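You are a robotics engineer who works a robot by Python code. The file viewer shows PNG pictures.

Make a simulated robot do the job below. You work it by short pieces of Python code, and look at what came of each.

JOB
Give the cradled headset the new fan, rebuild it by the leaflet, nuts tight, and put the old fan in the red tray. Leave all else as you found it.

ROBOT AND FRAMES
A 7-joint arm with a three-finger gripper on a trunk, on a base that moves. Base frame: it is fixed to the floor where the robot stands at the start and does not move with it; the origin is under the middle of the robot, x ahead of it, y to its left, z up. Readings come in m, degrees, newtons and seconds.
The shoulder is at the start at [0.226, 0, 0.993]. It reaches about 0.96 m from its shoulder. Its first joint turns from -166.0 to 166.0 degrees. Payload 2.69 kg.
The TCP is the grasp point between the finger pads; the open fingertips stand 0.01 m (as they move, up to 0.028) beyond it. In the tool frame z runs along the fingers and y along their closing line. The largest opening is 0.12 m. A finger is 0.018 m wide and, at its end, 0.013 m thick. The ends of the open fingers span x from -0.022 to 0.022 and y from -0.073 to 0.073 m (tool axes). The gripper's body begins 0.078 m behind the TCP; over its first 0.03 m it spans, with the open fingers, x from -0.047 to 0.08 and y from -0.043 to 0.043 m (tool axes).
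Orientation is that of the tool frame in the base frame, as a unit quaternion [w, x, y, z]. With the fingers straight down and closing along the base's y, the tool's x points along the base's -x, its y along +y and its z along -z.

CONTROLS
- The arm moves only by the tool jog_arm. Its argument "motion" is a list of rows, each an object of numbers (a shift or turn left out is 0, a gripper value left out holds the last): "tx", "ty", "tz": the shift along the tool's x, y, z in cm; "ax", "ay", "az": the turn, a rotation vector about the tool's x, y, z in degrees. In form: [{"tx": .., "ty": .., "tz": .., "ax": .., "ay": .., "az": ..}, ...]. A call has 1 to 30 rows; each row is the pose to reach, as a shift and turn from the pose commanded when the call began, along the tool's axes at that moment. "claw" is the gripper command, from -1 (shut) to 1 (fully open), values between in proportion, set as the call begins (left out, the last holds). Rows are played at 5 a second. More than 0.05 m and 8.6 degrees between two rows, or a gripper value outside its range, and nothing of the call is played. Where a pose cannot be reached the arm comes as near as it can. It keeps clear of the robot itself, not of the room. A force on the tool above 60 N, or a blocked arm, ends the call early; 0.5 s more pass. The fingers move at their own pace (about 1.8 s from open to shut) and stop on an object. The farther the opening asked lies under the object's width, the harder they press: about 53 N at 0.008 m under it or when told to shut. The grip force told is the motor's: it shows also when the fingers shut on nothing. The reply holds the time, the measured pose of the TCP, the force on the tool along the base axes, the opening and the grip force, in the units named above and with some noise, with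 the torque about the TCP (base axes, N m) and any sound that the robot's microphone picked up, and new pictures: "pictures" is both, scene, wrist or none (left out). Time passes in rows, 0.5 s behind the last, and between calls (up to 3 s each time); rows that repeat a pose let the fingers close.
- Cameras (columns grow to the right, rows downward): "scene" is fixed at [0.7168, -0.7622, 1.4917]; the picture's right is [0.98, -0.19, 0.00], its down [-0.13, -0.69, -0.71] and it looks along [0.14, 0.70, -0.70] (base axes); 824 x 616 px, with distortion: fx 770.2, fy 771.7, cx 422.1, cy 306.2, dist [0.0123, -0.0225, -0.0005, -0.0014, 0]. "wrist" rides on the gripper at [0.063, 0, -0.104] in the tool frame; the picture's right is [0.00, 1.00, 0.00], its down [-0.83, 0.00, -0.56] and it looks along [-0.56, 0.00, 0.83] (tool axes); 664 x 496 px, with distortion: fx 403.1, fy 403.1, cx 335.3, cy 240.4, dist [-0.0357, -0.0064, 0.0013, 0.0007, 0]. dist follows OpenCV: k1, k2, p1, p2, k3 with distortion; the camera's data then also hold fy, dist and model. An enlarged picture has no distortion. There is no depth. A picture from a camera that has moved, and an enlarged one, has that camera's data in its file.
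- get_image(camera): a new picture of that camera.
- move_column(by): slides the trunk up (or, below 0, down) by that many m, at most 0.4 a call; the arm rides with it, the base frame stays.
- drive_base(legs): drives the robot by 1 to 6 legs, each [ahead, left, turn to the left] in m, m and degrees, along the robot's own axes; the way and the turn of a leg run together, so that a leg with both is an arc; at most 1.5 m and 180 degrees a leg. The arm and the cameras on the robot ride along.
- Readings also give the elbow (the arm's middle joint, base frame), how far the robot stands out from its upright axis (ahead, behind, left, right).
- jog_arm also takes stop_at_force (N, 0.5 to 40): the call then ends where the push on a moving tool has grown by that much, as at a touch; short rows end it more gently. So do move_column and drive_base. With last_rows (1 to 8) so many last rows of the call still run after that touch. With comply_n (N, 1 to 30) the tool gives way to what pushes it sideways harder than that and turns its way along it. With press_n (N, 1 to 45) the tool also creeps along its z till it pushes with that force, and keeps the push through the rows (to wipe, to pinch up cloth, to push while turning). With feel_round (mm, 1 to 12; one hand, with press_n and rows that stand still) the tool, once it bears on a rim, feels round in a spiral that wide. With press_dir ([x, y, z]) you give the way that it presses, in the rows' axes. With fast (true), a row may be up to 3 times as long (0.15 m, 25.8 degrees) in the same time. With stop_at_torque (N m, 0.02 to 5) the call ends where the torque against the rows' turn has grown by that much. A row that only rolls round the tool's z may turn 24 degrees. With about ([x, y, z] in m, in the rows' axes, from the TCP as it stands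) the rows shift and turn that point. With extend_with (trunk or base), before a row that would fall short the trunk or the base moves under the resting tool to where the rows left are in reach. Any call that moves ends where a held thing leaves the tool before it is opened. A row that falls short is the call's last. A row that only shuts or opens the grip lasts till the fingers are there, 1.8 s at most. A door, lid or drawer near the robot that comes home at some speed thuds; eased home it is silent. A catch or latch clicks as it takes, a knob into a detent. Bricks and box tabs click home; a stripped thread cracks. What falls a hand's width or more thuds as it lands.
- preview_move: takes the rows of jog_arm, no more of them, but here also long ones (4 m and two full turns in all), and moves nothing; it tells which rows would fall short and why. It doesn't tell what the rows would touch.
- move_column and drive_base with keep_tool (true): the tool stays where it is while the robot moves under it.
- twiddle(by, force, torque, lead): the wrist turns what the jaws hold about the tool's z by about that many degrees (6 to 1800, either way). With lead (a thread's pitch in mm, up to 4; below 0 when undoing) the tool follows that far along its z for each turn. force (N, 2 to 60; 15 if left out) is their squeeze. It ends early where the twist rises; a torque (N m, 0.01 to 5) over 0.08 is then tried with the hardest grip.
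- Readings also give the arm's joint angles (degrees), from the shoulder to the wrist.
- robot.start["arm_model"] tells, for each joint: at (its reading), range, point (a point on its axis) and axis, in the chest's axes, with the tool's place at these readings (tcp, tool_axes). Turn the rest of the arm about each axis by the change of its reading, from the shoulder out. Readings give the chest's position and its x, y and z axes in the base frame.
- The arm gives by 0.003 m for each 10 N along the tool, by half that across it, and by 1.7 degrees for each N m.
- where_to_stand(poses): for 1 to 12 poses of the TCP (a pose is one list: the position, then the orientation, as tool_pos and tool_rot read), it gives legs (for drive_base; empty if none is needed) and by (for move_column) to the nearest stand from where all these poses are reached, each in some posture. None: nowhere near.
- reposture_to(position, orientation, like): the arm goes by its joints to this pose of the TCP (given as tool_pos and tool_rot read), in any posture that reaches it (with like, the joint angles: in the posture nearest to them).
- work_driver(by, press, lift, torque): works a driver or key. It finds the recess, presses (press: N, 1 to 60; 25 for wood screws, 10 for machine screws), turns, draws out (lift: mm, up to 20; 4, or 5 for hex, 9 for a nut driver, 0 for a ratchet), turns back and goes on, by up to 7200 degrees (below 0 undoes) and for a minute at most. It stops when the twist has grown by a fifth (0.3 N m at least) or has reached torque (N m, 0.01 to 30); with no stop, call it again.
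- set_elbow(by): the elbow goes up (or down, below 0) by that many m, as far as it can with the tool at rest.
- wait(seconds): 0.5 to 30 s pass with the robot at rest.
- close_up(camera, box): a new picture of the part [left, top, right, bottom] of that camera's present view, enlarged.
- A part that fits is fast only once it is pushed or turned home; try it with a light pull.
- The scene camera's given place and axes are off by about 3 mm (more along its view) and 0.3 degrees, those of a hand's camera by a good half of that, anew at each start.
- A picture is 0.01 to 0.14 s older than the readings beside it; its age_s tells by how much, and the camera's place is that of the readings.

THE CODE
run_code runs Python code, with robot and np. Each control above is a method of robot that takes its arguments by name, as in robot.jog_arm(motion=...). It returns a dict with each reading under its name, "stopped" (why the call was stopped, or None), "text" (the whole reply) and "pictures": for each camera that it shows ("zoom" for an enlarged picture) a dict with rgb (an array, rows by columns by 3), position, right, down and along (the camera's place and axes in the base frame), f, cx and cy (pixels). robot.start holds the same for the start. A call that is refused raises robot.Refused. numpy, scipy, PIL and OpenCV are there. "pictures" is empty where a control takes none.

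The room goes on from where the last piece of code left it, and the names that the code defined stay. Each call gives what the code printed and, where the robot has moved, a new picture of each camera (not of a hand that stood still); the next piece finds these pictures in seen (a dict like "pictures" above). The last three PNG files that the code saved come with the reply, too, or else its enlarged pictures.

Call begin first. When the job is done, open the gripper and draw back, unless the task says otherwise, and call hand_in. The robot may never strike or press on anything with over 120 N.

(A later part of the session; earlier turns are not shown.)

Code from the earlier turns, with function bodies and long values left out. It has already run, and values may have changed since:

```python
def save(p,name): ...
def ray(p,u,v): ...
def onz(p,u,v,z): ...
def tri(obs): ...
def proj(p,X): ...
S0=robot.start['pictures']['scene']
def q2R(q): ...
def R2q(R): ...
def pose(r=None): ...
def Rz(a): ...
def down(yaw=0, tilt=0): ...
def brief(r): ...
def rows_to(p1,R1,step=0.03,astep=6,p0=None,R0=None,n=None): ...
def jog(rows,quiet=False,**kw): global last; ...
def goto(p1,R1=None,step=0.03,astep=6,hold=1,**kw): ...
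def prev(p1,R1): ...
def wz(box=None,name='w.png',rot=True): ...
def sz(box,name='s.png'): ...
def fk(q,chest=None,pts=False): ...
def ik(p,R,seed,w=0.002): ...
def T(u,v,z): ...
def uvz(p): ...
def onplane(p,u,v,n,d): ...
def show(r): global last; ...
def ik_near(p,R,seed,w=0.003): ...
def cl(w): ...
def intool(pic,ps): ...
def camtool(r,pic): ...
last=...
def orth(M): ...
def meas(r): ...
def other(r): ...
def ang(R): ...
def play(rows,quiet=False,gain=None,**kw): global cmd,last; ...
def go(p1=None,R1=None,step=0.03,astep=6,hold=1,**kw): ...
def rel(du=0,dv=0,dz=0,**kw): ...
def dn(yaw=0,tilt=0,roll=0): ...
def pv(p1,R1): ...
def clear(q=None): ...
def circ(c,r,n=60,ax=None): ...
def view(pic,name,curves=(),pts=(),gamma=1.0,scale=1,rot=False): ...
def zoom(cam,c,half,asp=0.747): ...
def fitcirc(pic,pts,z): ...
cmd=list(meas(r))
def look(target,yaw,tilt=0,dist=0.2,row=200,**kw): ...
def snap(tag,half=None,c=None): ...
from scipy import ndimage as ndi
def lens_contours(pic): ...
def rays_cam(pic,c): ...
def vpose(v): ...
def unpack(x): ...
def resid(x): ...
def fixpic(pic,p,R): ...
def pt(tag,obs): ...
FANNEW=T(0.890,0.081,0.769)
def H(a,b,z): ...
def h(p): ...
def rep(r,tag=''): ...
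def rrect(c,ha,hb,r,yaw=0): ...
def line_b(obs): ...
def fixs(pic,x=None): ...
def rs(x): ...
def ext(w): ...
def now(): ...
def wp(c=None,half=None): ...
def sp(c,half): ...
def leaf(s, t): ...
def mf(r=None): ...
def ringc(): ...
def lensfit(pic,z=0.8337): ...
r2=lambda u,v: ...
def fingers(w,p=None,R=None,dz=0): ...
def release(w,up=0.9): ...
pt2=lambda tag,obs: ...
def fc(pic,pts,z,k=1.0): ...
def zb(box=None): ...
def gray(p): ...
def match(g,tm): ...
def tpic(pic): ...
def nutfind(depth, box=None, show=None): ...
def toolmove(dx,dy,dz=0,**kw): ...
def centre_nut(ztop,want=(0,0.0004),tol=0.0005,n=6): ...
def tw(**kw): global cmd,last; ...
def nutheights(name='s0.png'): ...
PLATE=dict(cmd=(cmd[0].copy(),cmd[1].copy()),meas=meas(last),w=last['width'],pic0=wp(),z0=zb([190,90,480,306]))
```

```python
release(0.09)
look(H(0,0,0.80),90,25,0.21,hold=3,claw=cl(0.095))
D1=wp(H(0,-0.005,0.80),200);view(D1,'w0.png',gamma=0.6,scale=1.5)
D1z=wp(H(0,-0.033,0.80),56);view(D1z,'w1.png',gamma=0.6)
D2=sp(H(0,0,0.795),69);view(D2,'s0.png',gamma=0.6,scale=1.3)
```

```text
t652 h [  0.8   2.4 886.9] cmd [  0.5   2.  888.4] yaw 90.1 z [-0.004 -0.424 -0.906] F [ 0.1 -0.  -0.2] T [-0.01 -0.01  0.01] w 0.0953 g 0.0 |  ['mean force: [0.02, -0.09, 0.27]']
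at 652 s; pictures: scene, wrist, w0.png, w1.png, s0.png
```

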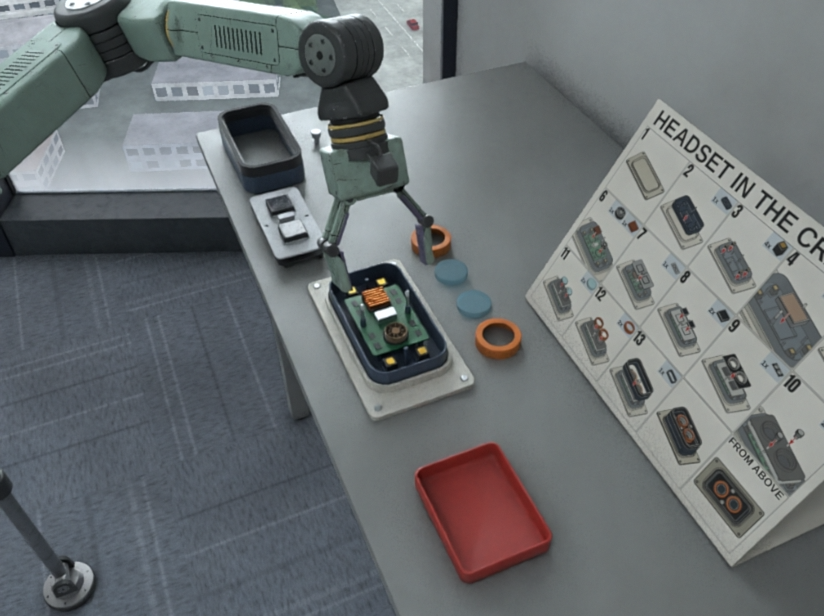

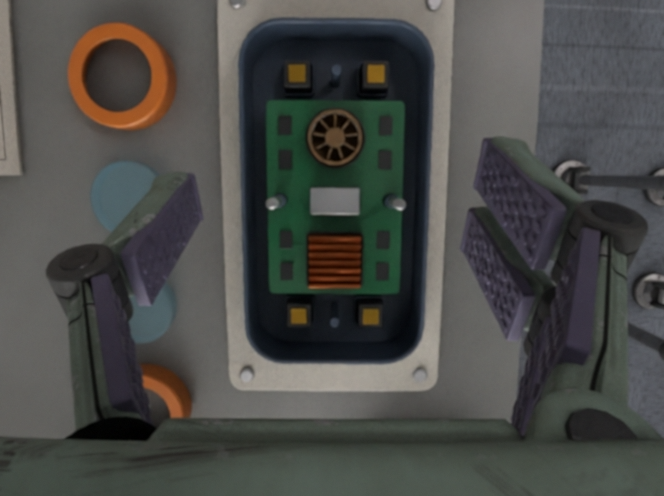

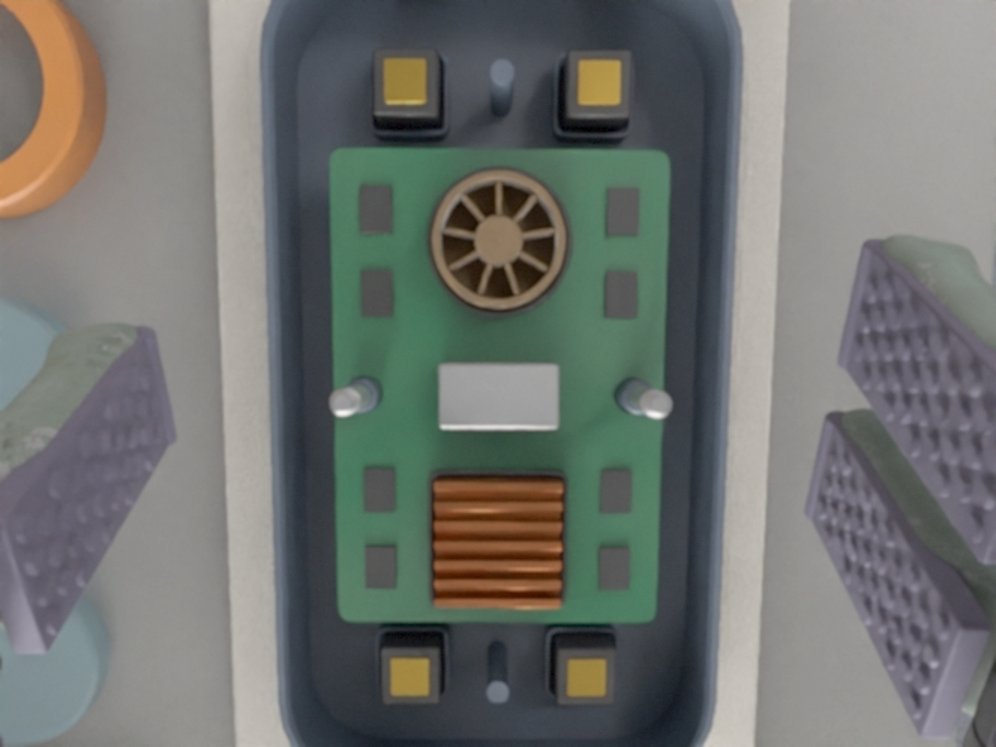

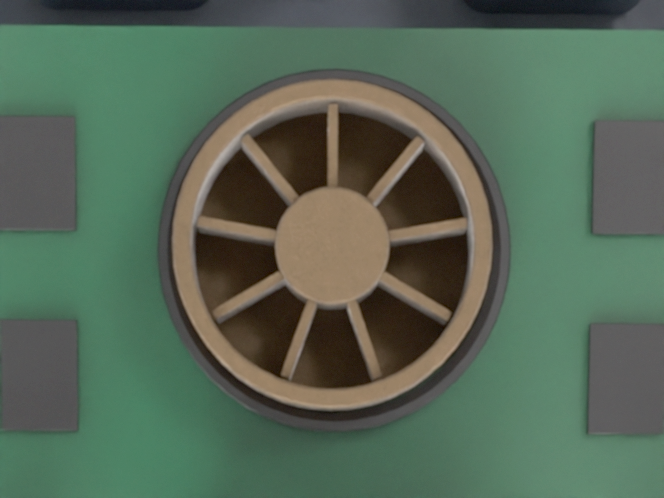

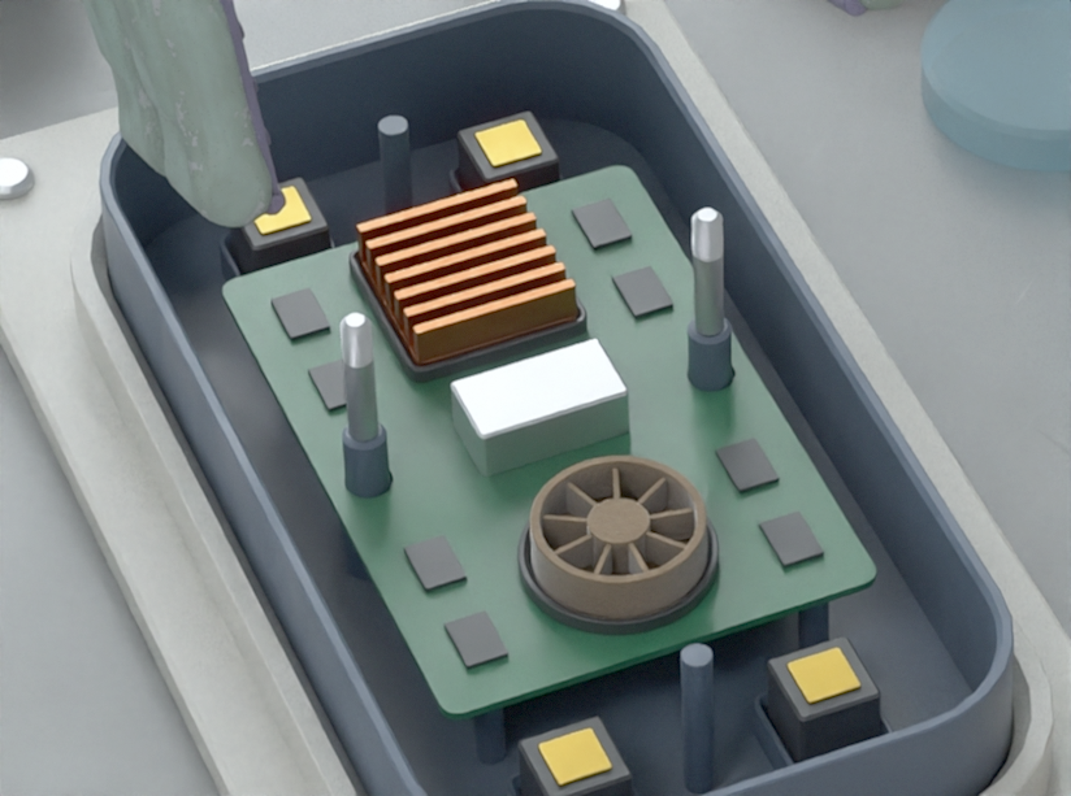

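```python
Xf=pt2('old fan top',[(D1z,332.5,246),(D2,618/1.3,520/1.3)])
print('seat',fc(D1z,[(158,250),(510,250),(333,69),(333,432)],0.792),'fan',fc(D1z,[(172,245),(493,245),(333,80),(333,411)],0.80))
pt2('stud far',[(D1,343/1.5,402/1.5),(D2,707/1.3,215/1.3)]);pt2('stud near',[(D1,657/1.5,404/1.5),(D2,355/1.3,320/1.3)])
pt2('board corner',[(D1,668/1.5,154/1.5),(D2,450/1.3,709/1.3)])
a,b,_=h(Xf)
go(H(a,b,0.885),dn(97),hold=1,claw=cl(0.04),quiet=True)
go(H(a,b,0.845),dn(97),hold=3,step=0.01)
def circfind(depth,r,box,show=None,sign=1,rng=0.005,dr=0.0006):
    z=tpic(robot.close_up(camera='wrist',box=box)['pictures']['zoom'])
    g=np.log(ndi.gaussian_filter(gray(z),1.2)+10);t=np.linspace(0,2*np.pi,60,endpoint=False)
    def C(x,y,rr): return np.c_[x+rr*np.cos(t),y+rr*np.sin(t),np.full(len(t),depth)]
    def score(x,y):
        a,b=[ndi.map_coordinates(g,proj(z,C(x,y,rr))[:,::-1].T,order=1,mode='nearest') for rr in (r-dr,r+dr)]
        d=(a-b)*sign if sign else np.abs(a-b)
        return np.mean(np.sign(d)*np.sqrt(np.abs(d)))
    best=max((score(x,y),x,y) for x in np.arange(-rng,rng+1e-4,0.0005) for y in np.arange(-rng,rng+1e-4,0.0005))
    best=max((score(x,y),x,y) for x in best[1]+np.arange(-0.0005,0.00051,0.0001) for y in best[2]+np.arange(-0.0005,0.00051,0.0001))
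    if show: view(z,show,gamma=0.6,curves=[C(best[1],best[2],r)])
    return np.array(best[1:])
FBOX=[255,110,415,230]
print(circfind(now()[0][2]-0.80,0.0049,FBOX,'w0.png')*1000)
```

```text
old fan top [  0.1 -33.6 798.5] [0.06, 0.06]
seat (array([ -0.04, -33.64]), 15.92) fan (array([  0.15, -33.37]), 13.98)
stud far [ 29.4  -1.1 824.9] [0.15, 0.15]
stud near [-30.   -1.  824.9] [0.12, 0.12]
board corner [-36.2 -52.8 790.1] [0.21, 0.21]
 t655 h [  1.2 -32.9 844.5] cmd [  0.3 -33.5 844.9] yaw 96.9 z [-0.001 -0.002 -1.   ] F [-0.3  0.4 -0.3] T [0.01 0.02 0.  ] w 0.0396 g 0.1 |  ['mean force: [0.15, -0.42, -0.34]']
[0.2 0.7]
at 655 s; pictures: scene, wrist, w0.png
```

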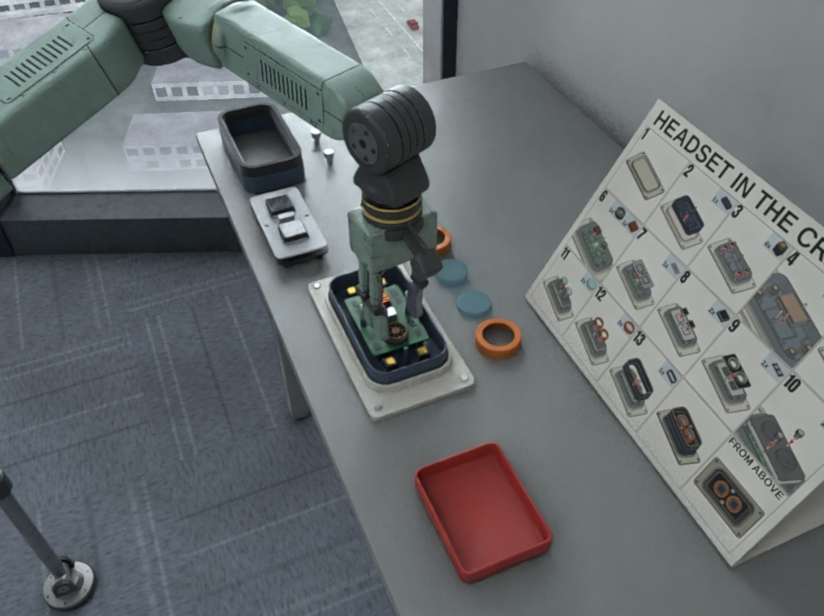

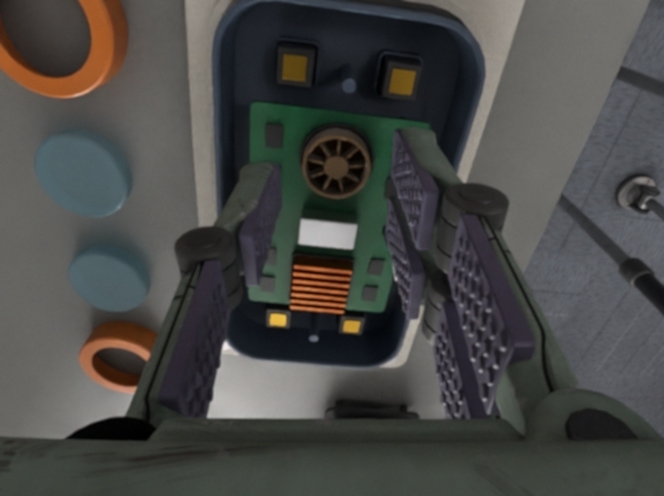

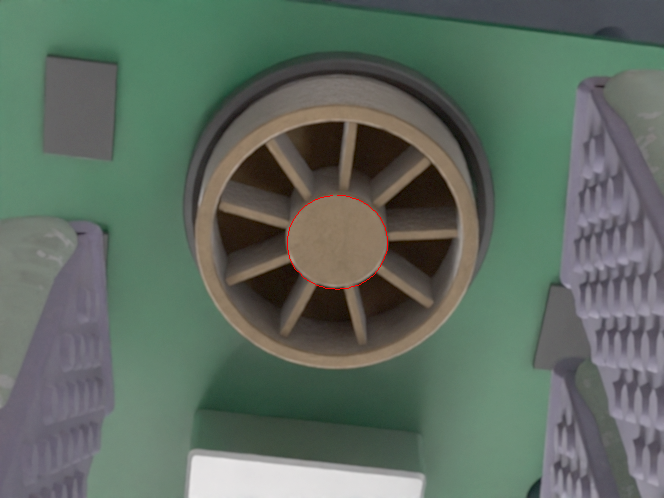

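```python
go(cmd[0]*[1,1,0]+[0,0,0.8215],step=0.002,stop_at_force=2.5,hold=3,gain=0)
e=circfind(now()[0][2]-0.80,0.0049,FBOX);print(e*1000)
if np.linalg.norm(e-[0,0.0003])>0.0008: toolmove(*((e-[0,0.0003])*0.8));print(circfind(now()[0][2]-0.80,0.0049,FBOX)*1000)
play([{}]*6,claw=cl(0.024))
FANO=dict(cmd=(cmd[0].copy(),cmd[1].copy()),meas=meas(last),w=last['width'],pic0=wp(),z0=zb(FBOX),s0=sp(H(0,0,0.795),69))
for i in range(5):
    rel(0,0,0.001,hold=3,quiet=True)
    print(i,(h(meas(last)[0])*1000).round(1),'F',mf().round(1),other(last)[1:],last['stopped'])
FANO['p5']=wp();FANO['z5']=zb(FBOX)
view(FANO['z5'],'w0.png',gamma=0.6)
view(sp(H(0,0,0.795),69),'s0.png',gamma=0.6,scale=1.3)
```

```text
t658 h [  0.4 -33.8 821.1] cmd [  0.3 -33.5 821.5] yaw 96.9 z [-0.001 -0.002 -1.   ] F [-0.1  0.2 -0.4] T [-0.02  0.01  0.  ] w 0.0396 g 0.2 |  ['mean force: [0.28, 0.23, 0.33]']
[0.6 1.1]
 t659 h [  0.4 -33.8 821.2] cmd [ -0.3 -34.  821.5] yaw 96.9 z [-0.001 -0.002 -1.   ] F [ 0.1 -0.6 -0.2] T [-0.03 -0.02  0.  ] w 0.0396 g 0.3 |  ['mean force: [0.08, 0.17, -0.07]']
[0.5 1. ]
 t660 h [  0.9 -34.4 820.7] cmd [ -0.  -34.1 821.3] yaw 96.9 z [-0.001 -0.001 -1.   ] F [-0.2  0.4  0.3] T [0.01 0.03 0.  ] w 0.0276 g 14.5 |  ['mean force: [0.11, 0.01, -0.12]']
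0 [  0.9 -34.4 820.8] F [-0.2 -0.2 -0.2] [] None
1 [  0.4 -34.  823.1] F [-0.4 -0.2  0.4] [] None
2 [  1.3 -34.  824.9] F [-0.1  0.2 -0.3] [] None
3 [  1.4 -34.  825.2] F [-0.   0.3 -0.4] [] None
4 [  1.3 -34.  825.1] F [ 0.1 -0.3 -0.3] [] None
at 665 s; pictures: scene, wrist, w0.png, s0.png
```

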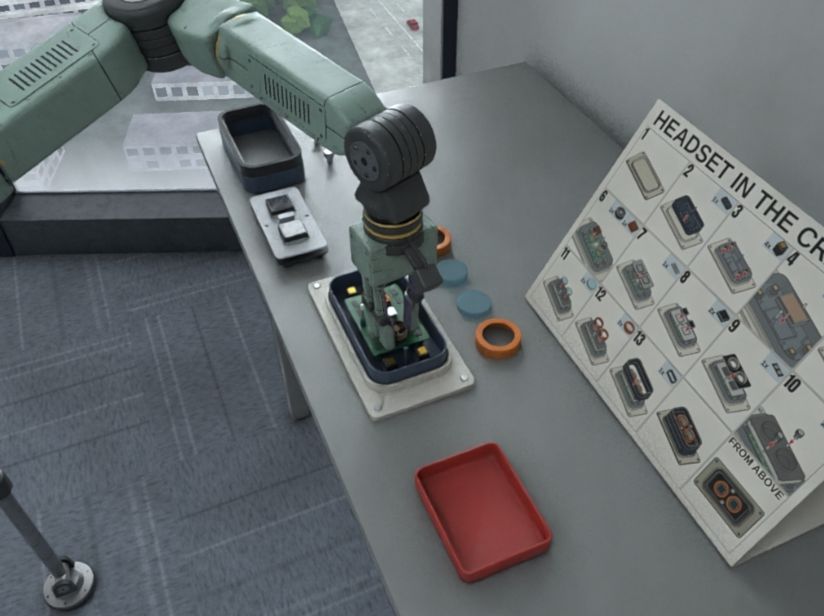

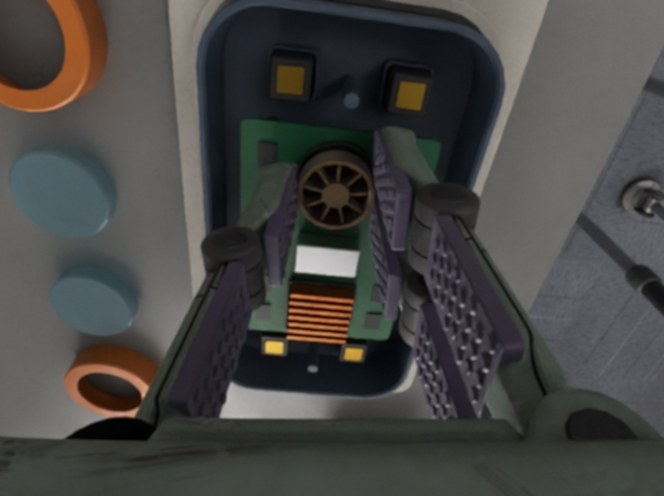

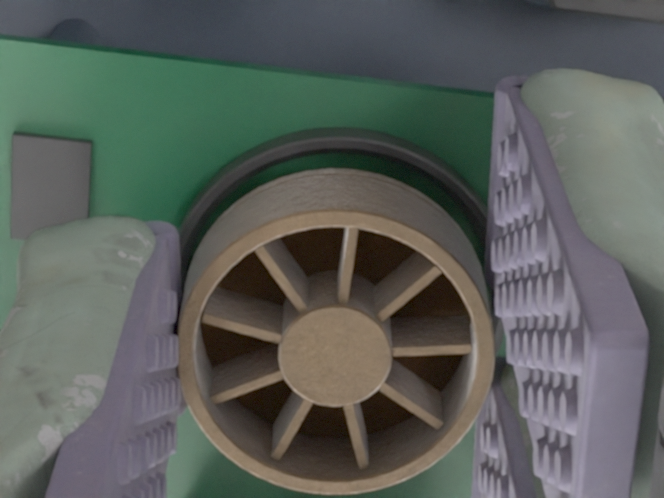

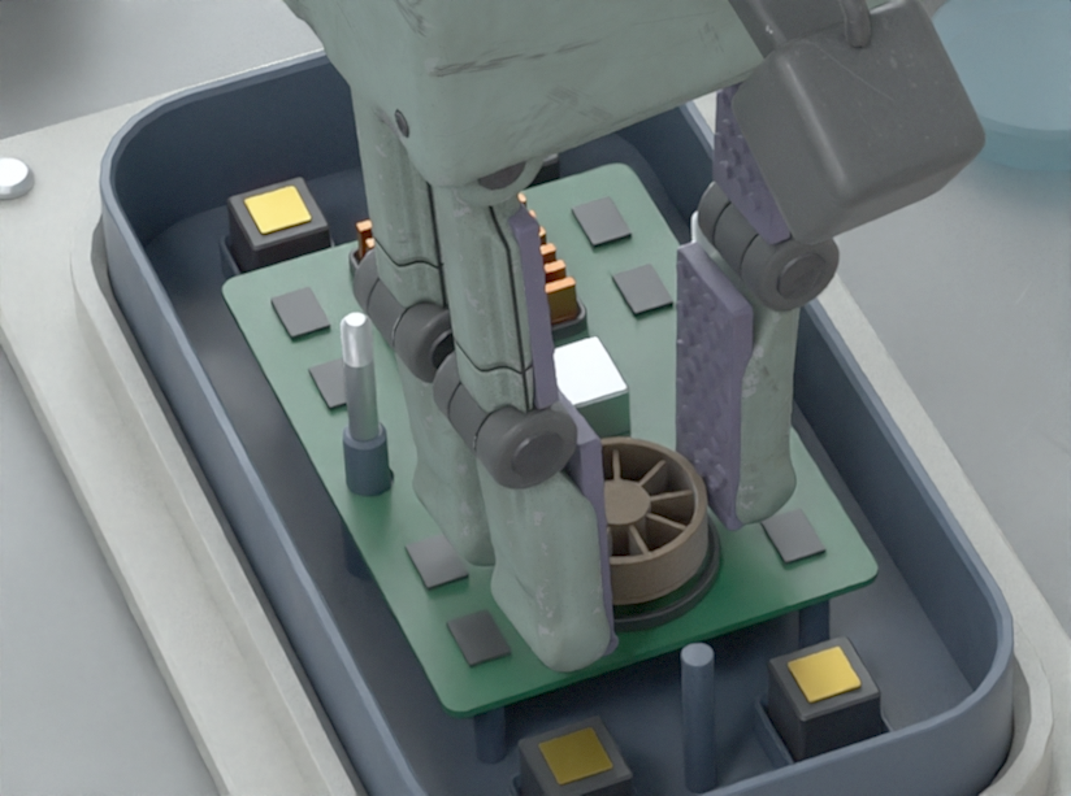

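```python
rel(0,0,0.02,step=0.004,hold=0,quiet=True)
rel(0,0,0.04,step=0.01,hold=0,quiet=True)
SF=fixs(S0)
cs=[h(onz(SF,*uv,0.78)) for uv in [(417,470),(495,445),(551,540),(467,582)]];print(np.array(cs)*1000)
tc=np.mean(cs,0);print(tc)
pv(H(tc[0],tc[1],0.885),dn(97))
go(H(tc[0],tc[1],0.885),dn(97),step=0.02)
go(H(tc[0],tc[1],0.806),dn(97),step=0.01,hold=2)
view(sp(H(tc[0],tc[1],0.78),100),'s0.png',gamma=0.8)
```

```text
[[ -50.3703 -214.9635  780.    ]
 [  39.9839 -219.9363  780.    ]
 [  38.3725 -341.9749  780.    ]
 [ -56.2529 -347.438   780.    ]]
[-0.0071 -0.2811  0.78  ]
every row is in reach
 t671 h [  -6.2 -280.6  885.9] cmd [  -6.9 -281.   885.2] yaw 96.9 z [-0.001  0.    -1.   ] F [-0.  -0.9  0.3] T [0.01 0.02 0.  ] w 0.0276 g 15.0 |  []
 t673 h [  -5.6 -281.9  805.1] cmd [  -6.8 -281.2  805.8] yaw 96.9 z [ 0.    -0.001 -1.   ] F [ 0.4 -0.5  1.2] T [0.03 0.01 0.  ] w 0.0276 g 14.4 |  ['mean force: [0.14, 0.34, -0.14]']
at 673 s; pictures: scene, wrist, s0.png
```

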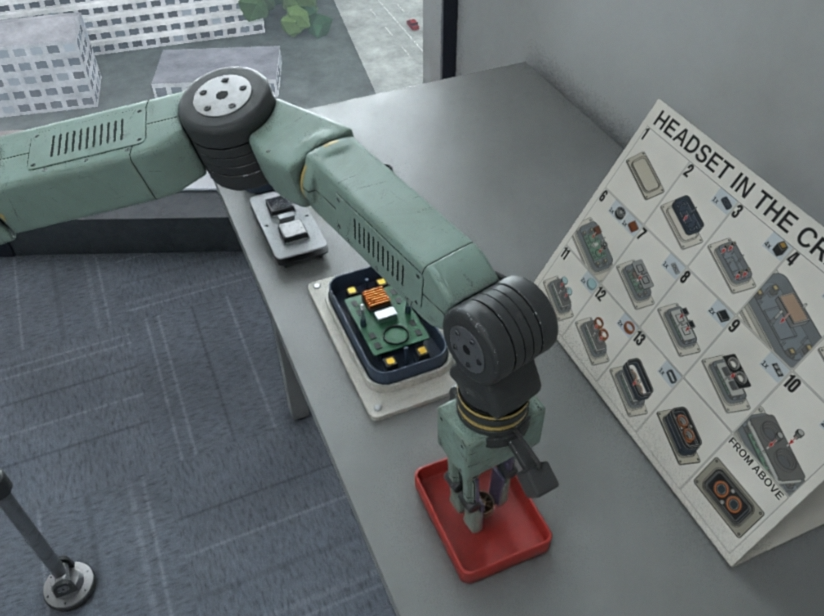

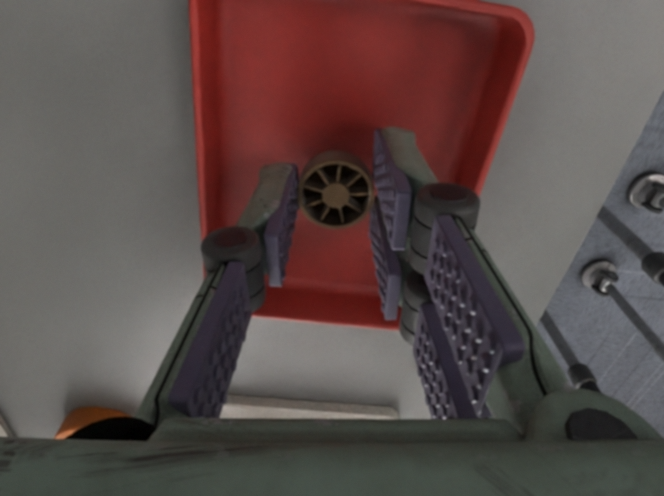

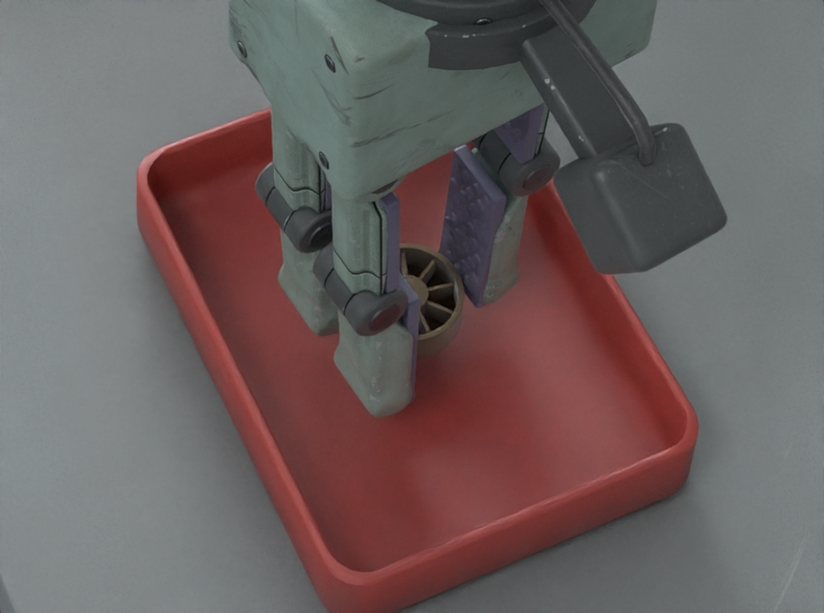

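```python
rel(0,0,-0.018,step=0.0008,stop_at_force=1.8,hold=0)
release(0.04)
a,b,_=h(FANNEW)
go(H(a,b,0.88),dn(97),step=0.03,quiet=True)
go(H(a,b,0.815),dn(97),hold=3,step=0.015)
for i in range(4):
    e=circfind(now()[0][2]-0.769,0.0049,FBOX,'w0.png',rng=0.007)-[0,0.0003];print(e*1000)
    if np.linalg.norm(e)<0.0007: break
    toolmove(*(e*0.9),quiet=True)
view(sp(H(-0.007,-0.281,0.78),100),'s0.png',gamma=0.8)
```

```text
t676 h [  -6.3 -282.2  796. ] cmd [  -6.3 -282.2  796. ] yaw 96.9 z [ 0.    -0.001 -1.   ] F [ 0.4  0.3 -0.6] T [-0.03  0.01  0.01] w 0.0276 g 15.5 | stopped in row 13: the force on the tool changed by as much as was ask []
 t686 h [128.  332.5 816. ] cmd [128.6 331.4 815.2] yaw 97.4 z [ 0.    -0.001 -1.   ] F [-0.8  0.4  0.1] T [ 0.01 -0.    0.  ] w 0.0398 g 0.1 |  ['mean force: [0.34, 0.28, -0.06]']
[ 0.8 -0.7]
[ 0.9 -0.7]
[-0.4 -0.1]
at 688 s; pictures: scene, wrist, w0.png, s0.png
```

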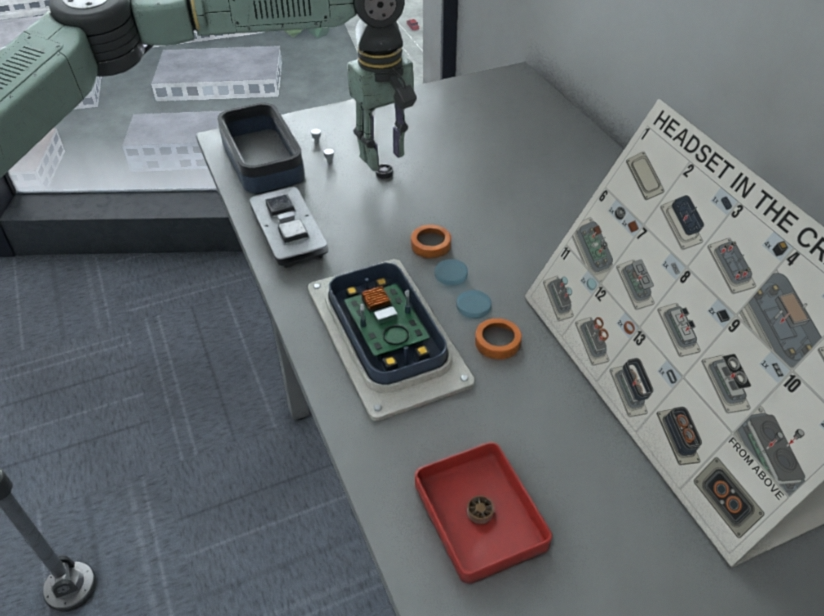

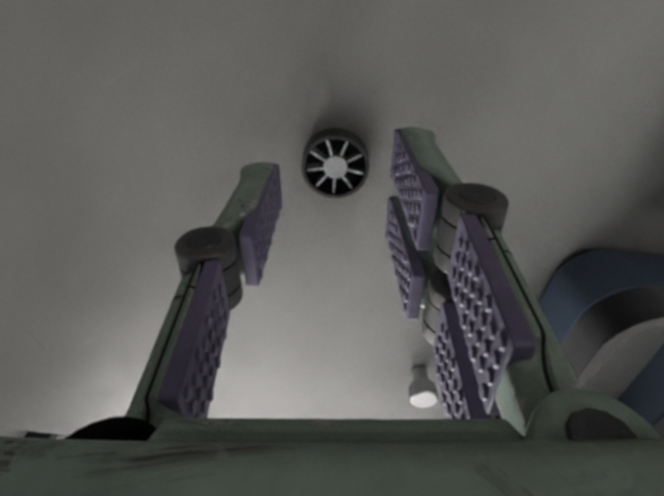

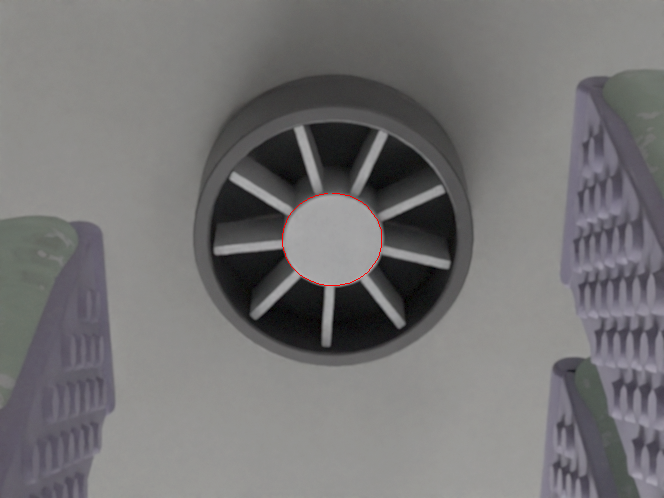

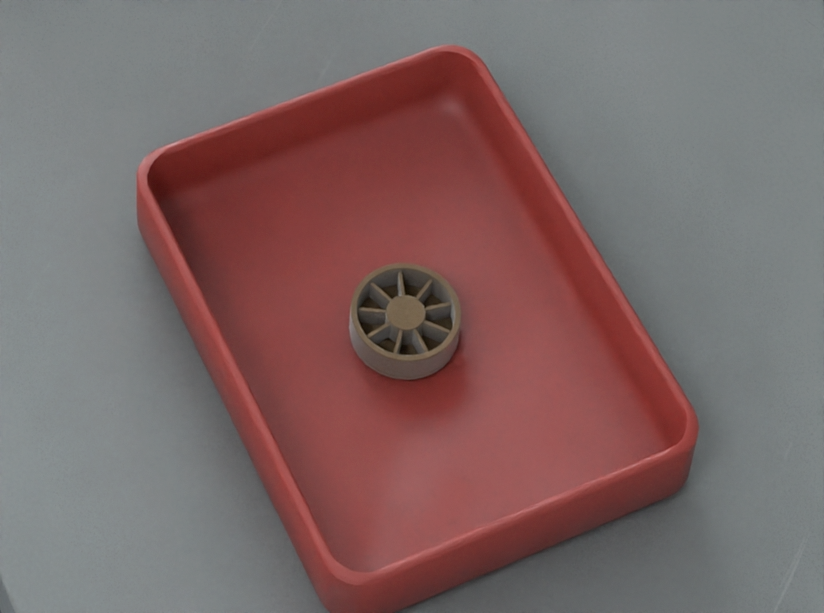

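```python
go(cmd[0]*[1,1,0]+[0,0,0.791],step=0.002,stop_at_force=2.5,hold=3,gain=0)
print(circfind(now()[0][2]-0.769,0.0049,FBOX)*1000)
play([{}]*6,claw=cl(0.024))
zg=now()[0][2]
FN=circfind(zg-0.769,0.0049,FBOX);print('in hand',FN*1000,zg)
rel(0,0,0.02,step=0.004,hold=0,quiet=True)
rel(0,0,0.07,step=0.015,hold=0,quiet=True)
a,b,_=h(FANO['cmd'][0])
go(H(a,b,0.88),dn(97),step=0.025,quiet=True)
go(H(a,b,0.845),dn(97),step=0.01,hold=2)
go(H(a,b,0.832),dn(97),step=0.002,hold=3,stop_at_force=2.5)
z=zb(FBOX);view(z,'w0.png',gamma=0.6,scale=1.3)
view(sp(H(0,0,0.795),69),'s0.png',gamma=0.6,scale=1.3)
```

```text
t691 h [128.5 331.7 792.4] cmd [130. 330. 791.] yaw 97.3 z [ 0. -0. -1.] F [-0.  -0.2  0.9] T [ 0.03 -0.02  0.01] w 0.0398 g 0.4 |  ['mean force: [-0.04, -0.32, 0.31]']
[-0.1 -0.9]
 t693 h [128.6 331.8 792.4] cmd [129.7 330.4 791.3] yaw 97.3 z [ 0.001 -0.    -1.   ] F [-0.1 -0.6  0.7] T [0.   0.01 0.02] w 0.0273 g 14.4 |  ['mean force: [-0.16, -0.16, 0.04]']
in hand [-0.2  0.5] 0.7918362432601124
 t701 h [ -1.5 -33.6 845.8] cmd [ -0.3 -34.  845.2] yaw 96.9 z [-0.002  0.001 -1.   ] F [-0.7 -1.1 -0.5] T [-0.02  0.05 -0.02] w 0.0273 g 14.1 |  ['mean force: [0.13, -0.3, -0.47]']
 t703 h [ -0.2 -33.4 832. ] cmd [ -0.1 -34.  832. ] yaw 96.9 z [-0.001  0.    -1.   ] F [-0.   0.8  0.1] T [ 0.    0.   -0.02] w 0.0273 g 14.3 |  ['mean force: [-0.07, -0.33, -0.2]']
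at 703 s; pictures: scene, wrist, w0.png, s0.png
```

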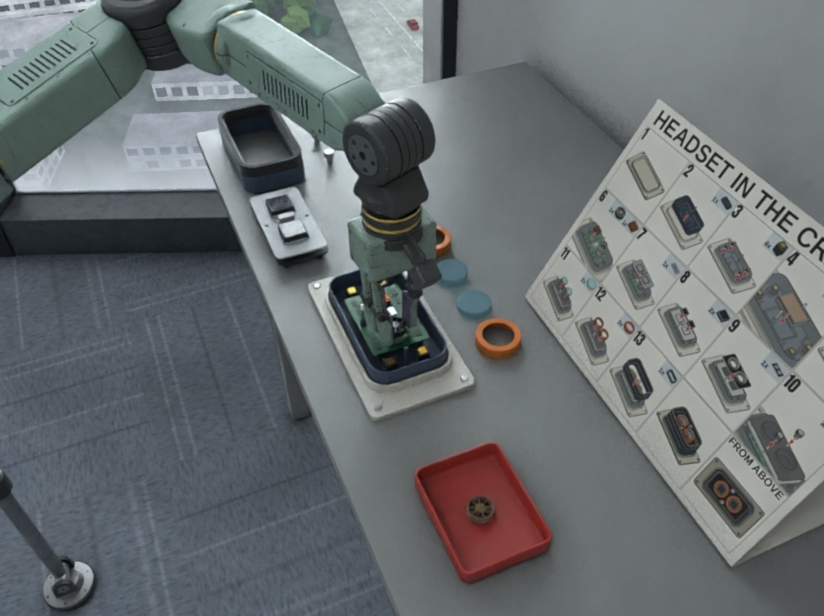

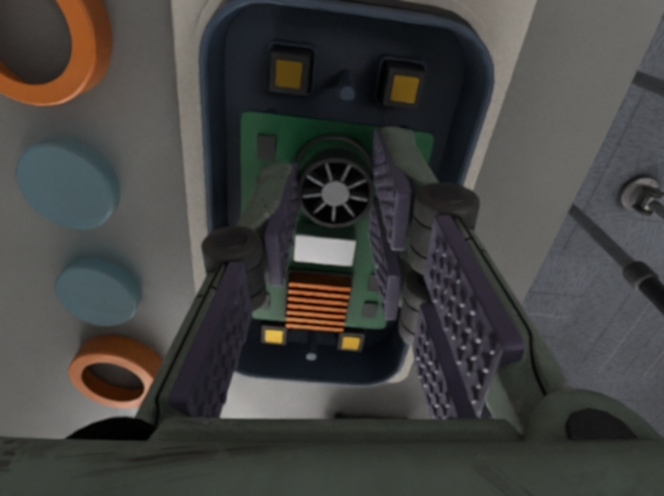

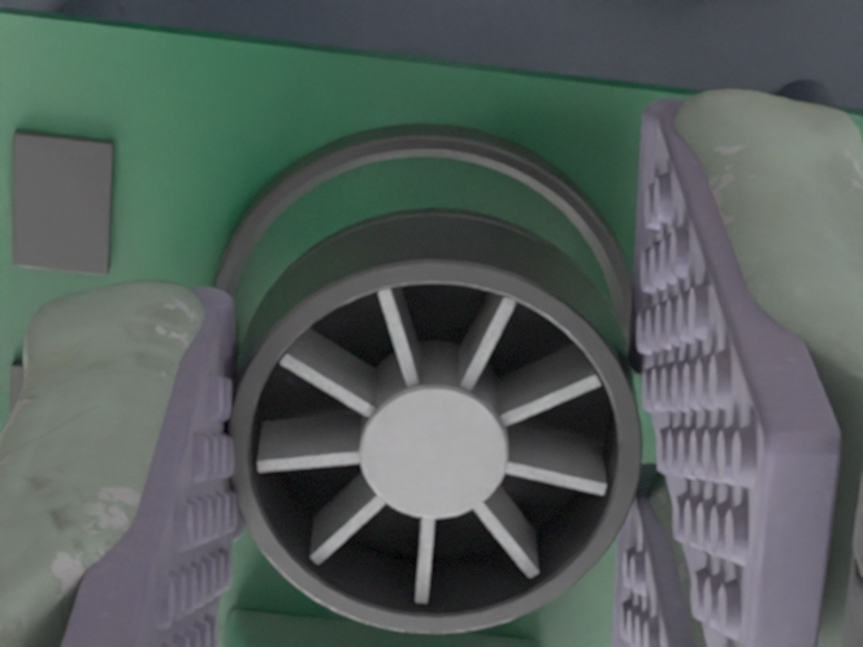

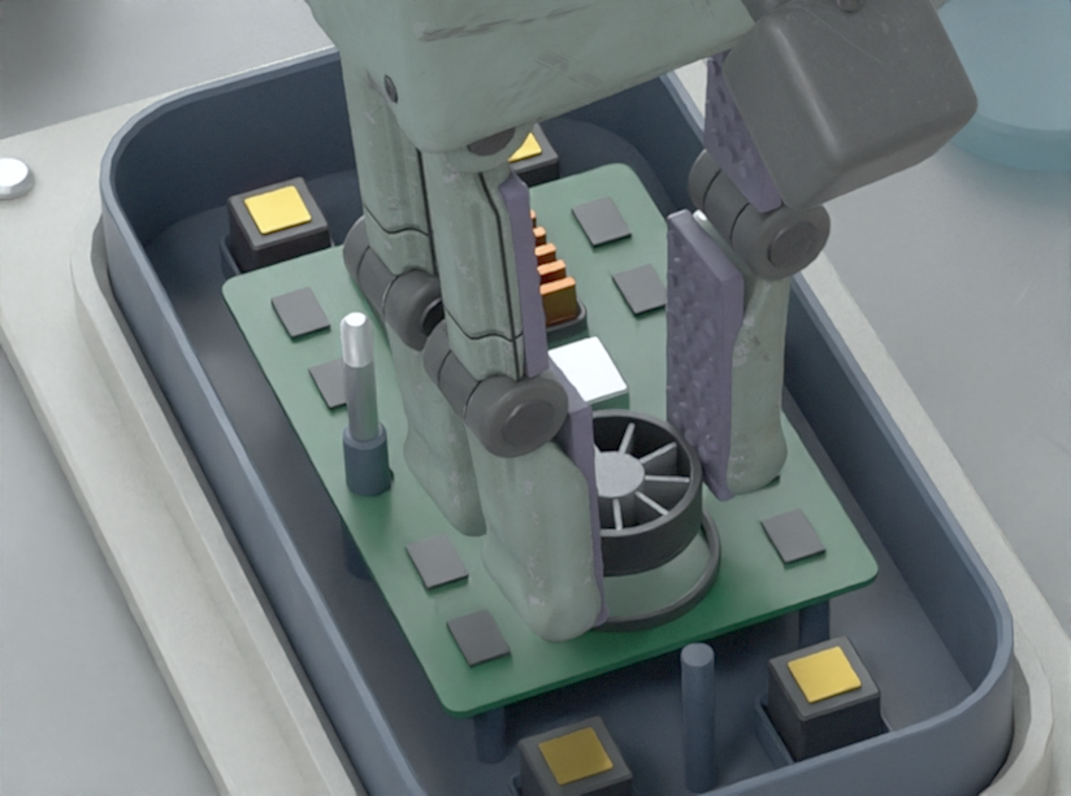

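```python
def seatfind(show=None):
    z=tpic(robot.close_up(camera='wrist',box=FBOX)['pictures']['zoom'])
    a=np.asarray(z['rgb']).astype(float);g=ndi.gaussian_filter((a[...,1]-a[...,0])/(a.sum(2)+20),1.0)
    dep=now()[0][2]-0.790
    t=np.radians(np.linspace(-65,65,50))
    def Cc(x,y,rr,d): return np.c_[x+rr*np.cos(t),y+rr*np.sin(t),np.full(len(t),d)]
    def S(P): return ndi.map_coordinates(g,proj(z,P)[:,::-1].T,order=1,mode='nearest')
    def score(x,y): return np.mean(S(Cc(x,y,0.0160+0.0004,dep))-S(Cc(x,y,0.0160-0.0004,dep)))
    best=max((score(x,y),x,y) for x in np.arange(-0.003,0.0031,0.0002) for y in np.arange(-0.003,0.0031,0.0002))
    tt=np.linspace(0,2*np.pi,60)
    if show: view(z,show,gamma=0.6,scale=1.3,curves=[Cc(best[1],best[2],0.016,dep),np.c_[FN[0]+0.0138*np.cos(tt),FN[1]+0.0138*np.sin(tt),np.full(60,zg-0.759)]])
    return np.array(best[1:])
go(cmd[0]*[1,1,0]+[0,0,0.8275],step=0.0015,hold=3,stop_at_force=2,gain=0)
for i in range(6):
    e=seatfind('w0.png')-FN;print((e*1000).round(2),h(now()[0])*1000)
    if np.linalg.norm(e)<0.00045: break
    toolmove(*(e*0.85),quiet=True)
```

```text
t704 h [ -0.8 -34.1 827.4] cmd [ -0.1 -34.  827.5] yaw 96.9 z [-0.001 -0.001 -1.   ] F [ 0.3 -0.5 -0.5] T [ 0.01 -0.    0.01] w 0.0273 g 14.2 |  ['mean force: [-0.15, 0.18, -0.1]']
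[-0.2 -0.9] [ -0.4184 -34.0353 827.444 ]
[ 0.6 -0.3] [  0.4277 -33.4299 827.4067]
[0.  0.5] [  0.958  -33.5145 827.7249]
[-0.2 -0.3] [  0.3017 -33.8042 827.3566]
at 707 s; pictures: scene, wrist, w0.png
```

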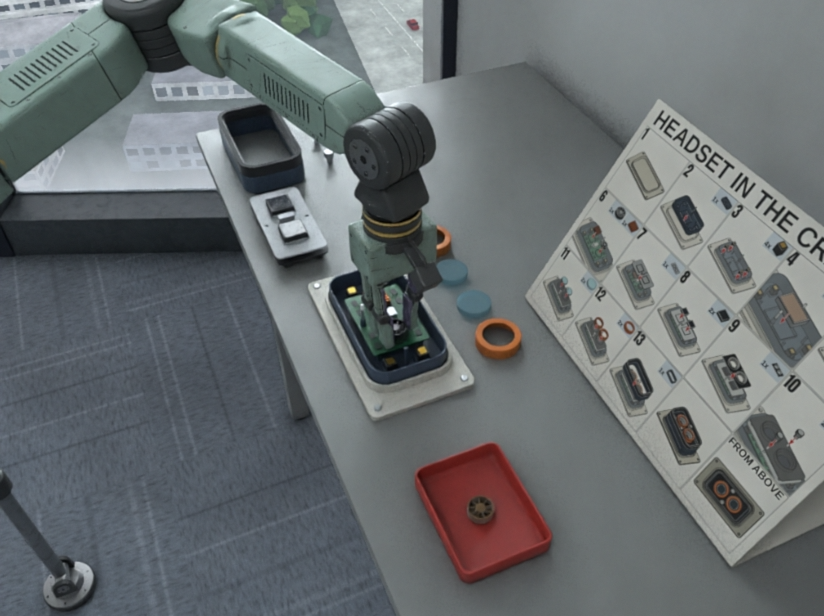

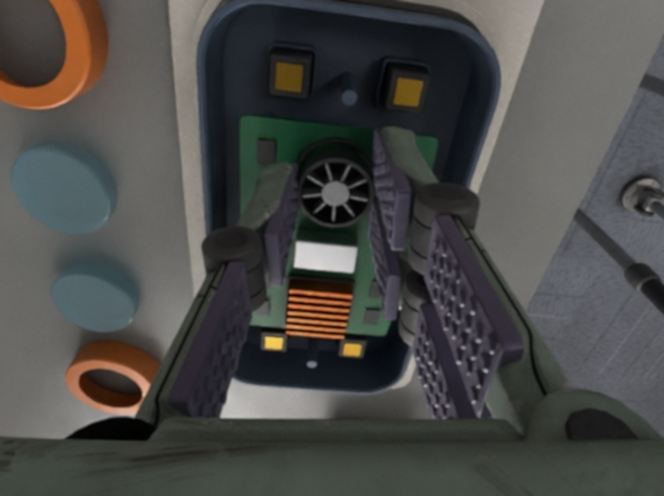

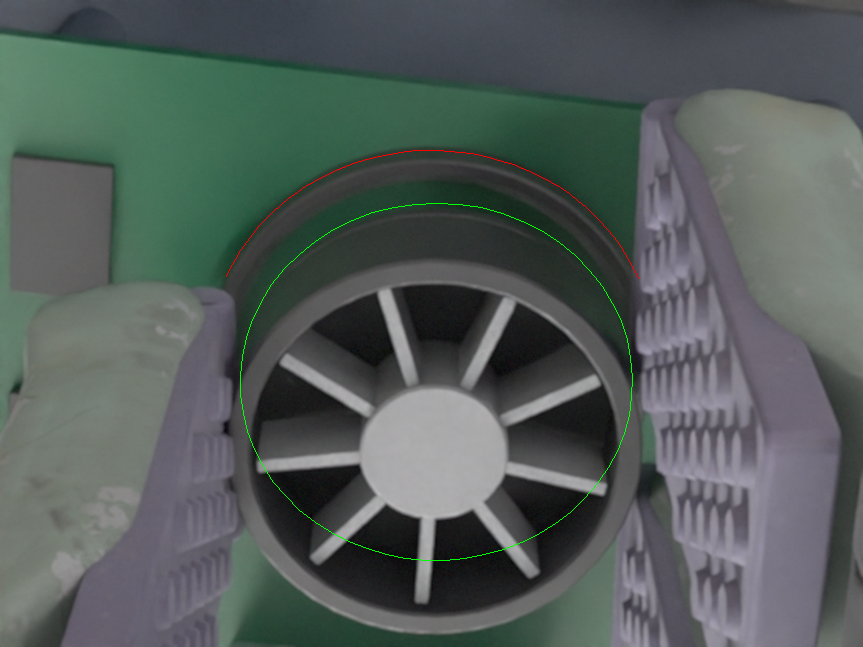

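```python
rel(0,0,-0.008,step=0.0005,stop_at_force=2,hold=0)
print(seatfind('w0.png')*1000)
view(sp(H(0,0,0.795),69),'s0.png',gamma=0.6,scale=1.3)
```

```text
t711 h [  1.  -33.7 821.5] cmd [  1.  -33.7 821.5] yaw 96.8 z [-0.002  0.    -1.   ] F [-0.1 -0.1 -0.1] T [ 0.01 -0.    0.02] w 0.0273 g 14.1 | stopped in row 17: the force on the tool changed by as much as was ask []
[-0.6  0.2]
at 711 s; pictures: scene, wrist, w0.png, s0.png
```

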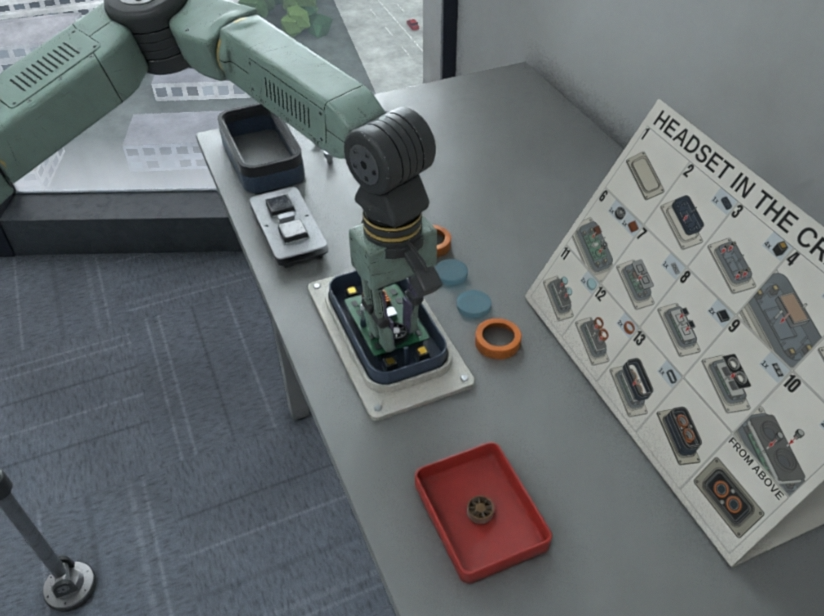

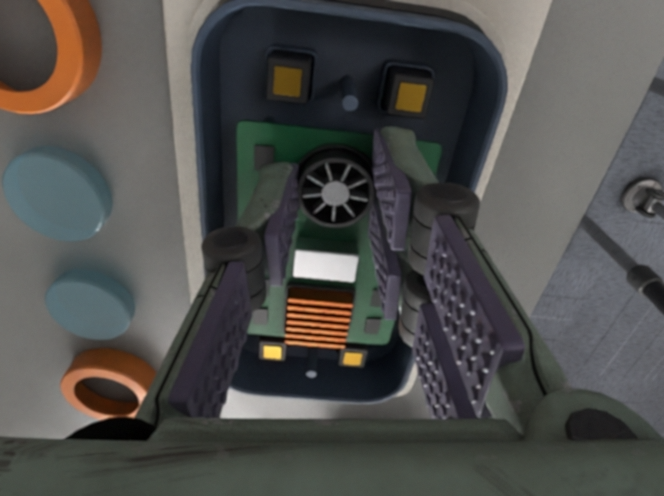

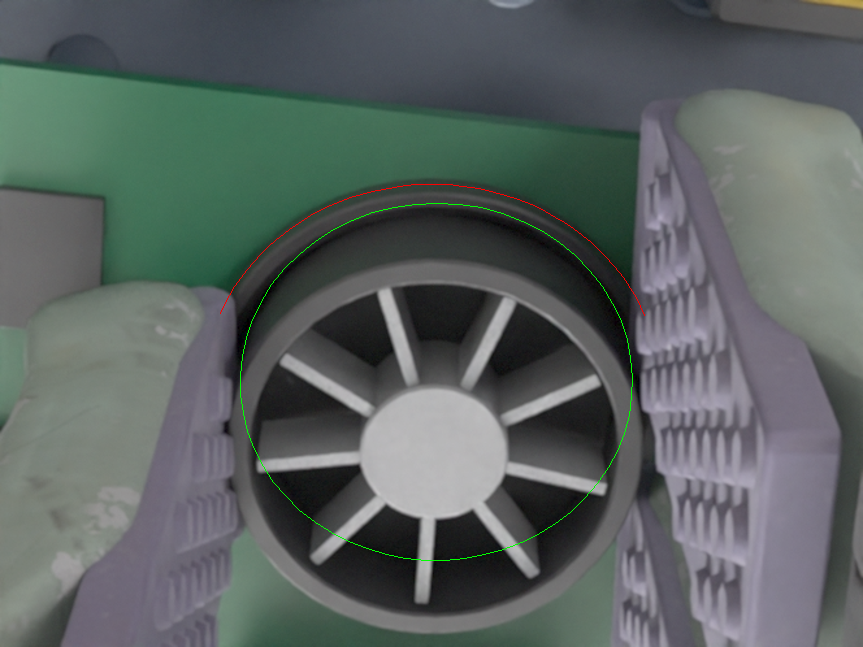

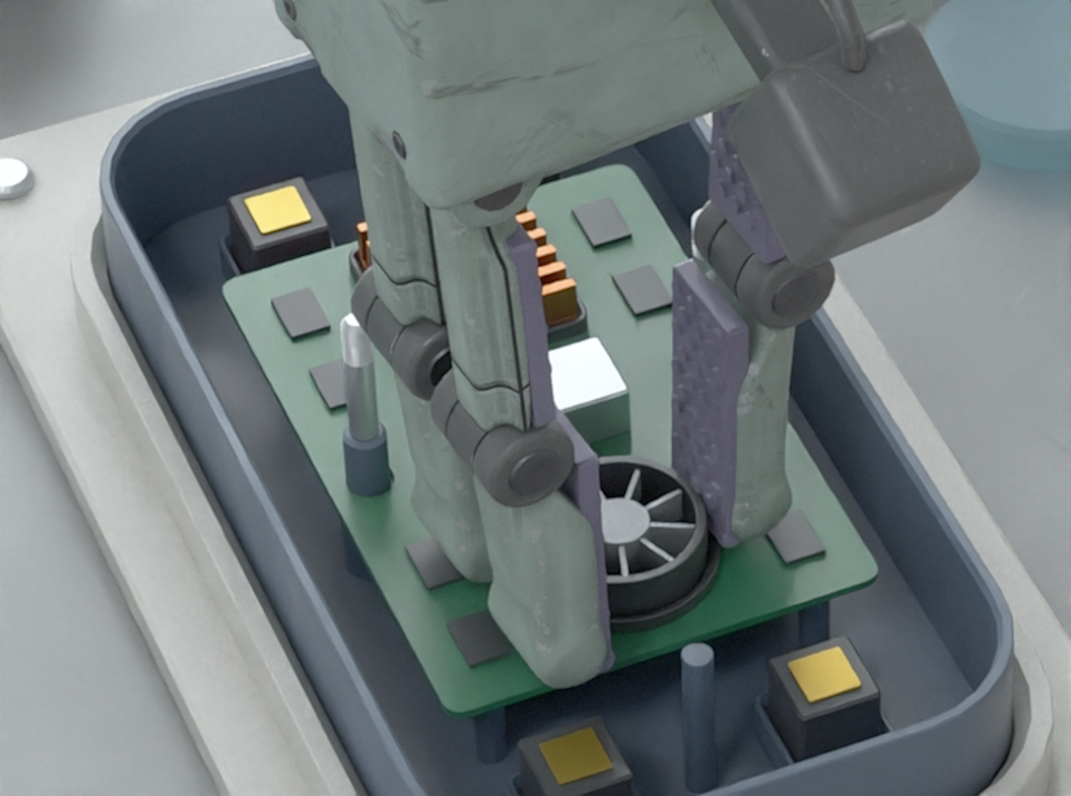

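```python
play([{}]*3,claw=cl(0.038),quiet=True)
rel(0,0,0.04,step=0.005,hold=0,quiet=True)
look(H(0,0,0.80),90,25,0.21,hold=3,claw=cl(0.095))
E1=wp(H(0,-0.005,0.80),200);view(E1,'w0.png',gamma=0.6,scale=1.5)
E1z=wp(H(0,-0.033,0.80),56);view(E1z,'w1.png',gamma=0.5)
E2=sp(H(0,0,0.795),69);view(E2,'s0.png',gamma=0.6,scale=1.3)
```

```text
t716 h [ -1.4   2.4 888.4] cmd [  0.1   2.  888.7] yaw 90.1 z [ 0.003 -0.416 -0.909] F [ 0.6 -0.  -0.1] T [ 0.02 -0.   -0.05] w 0.0953 g 0.1 |  ['mean force: [-0.1, 0.18, 0.66]']
at 716 s; pictures: scene, wrist, w0.png, w1.png, s0.png
```

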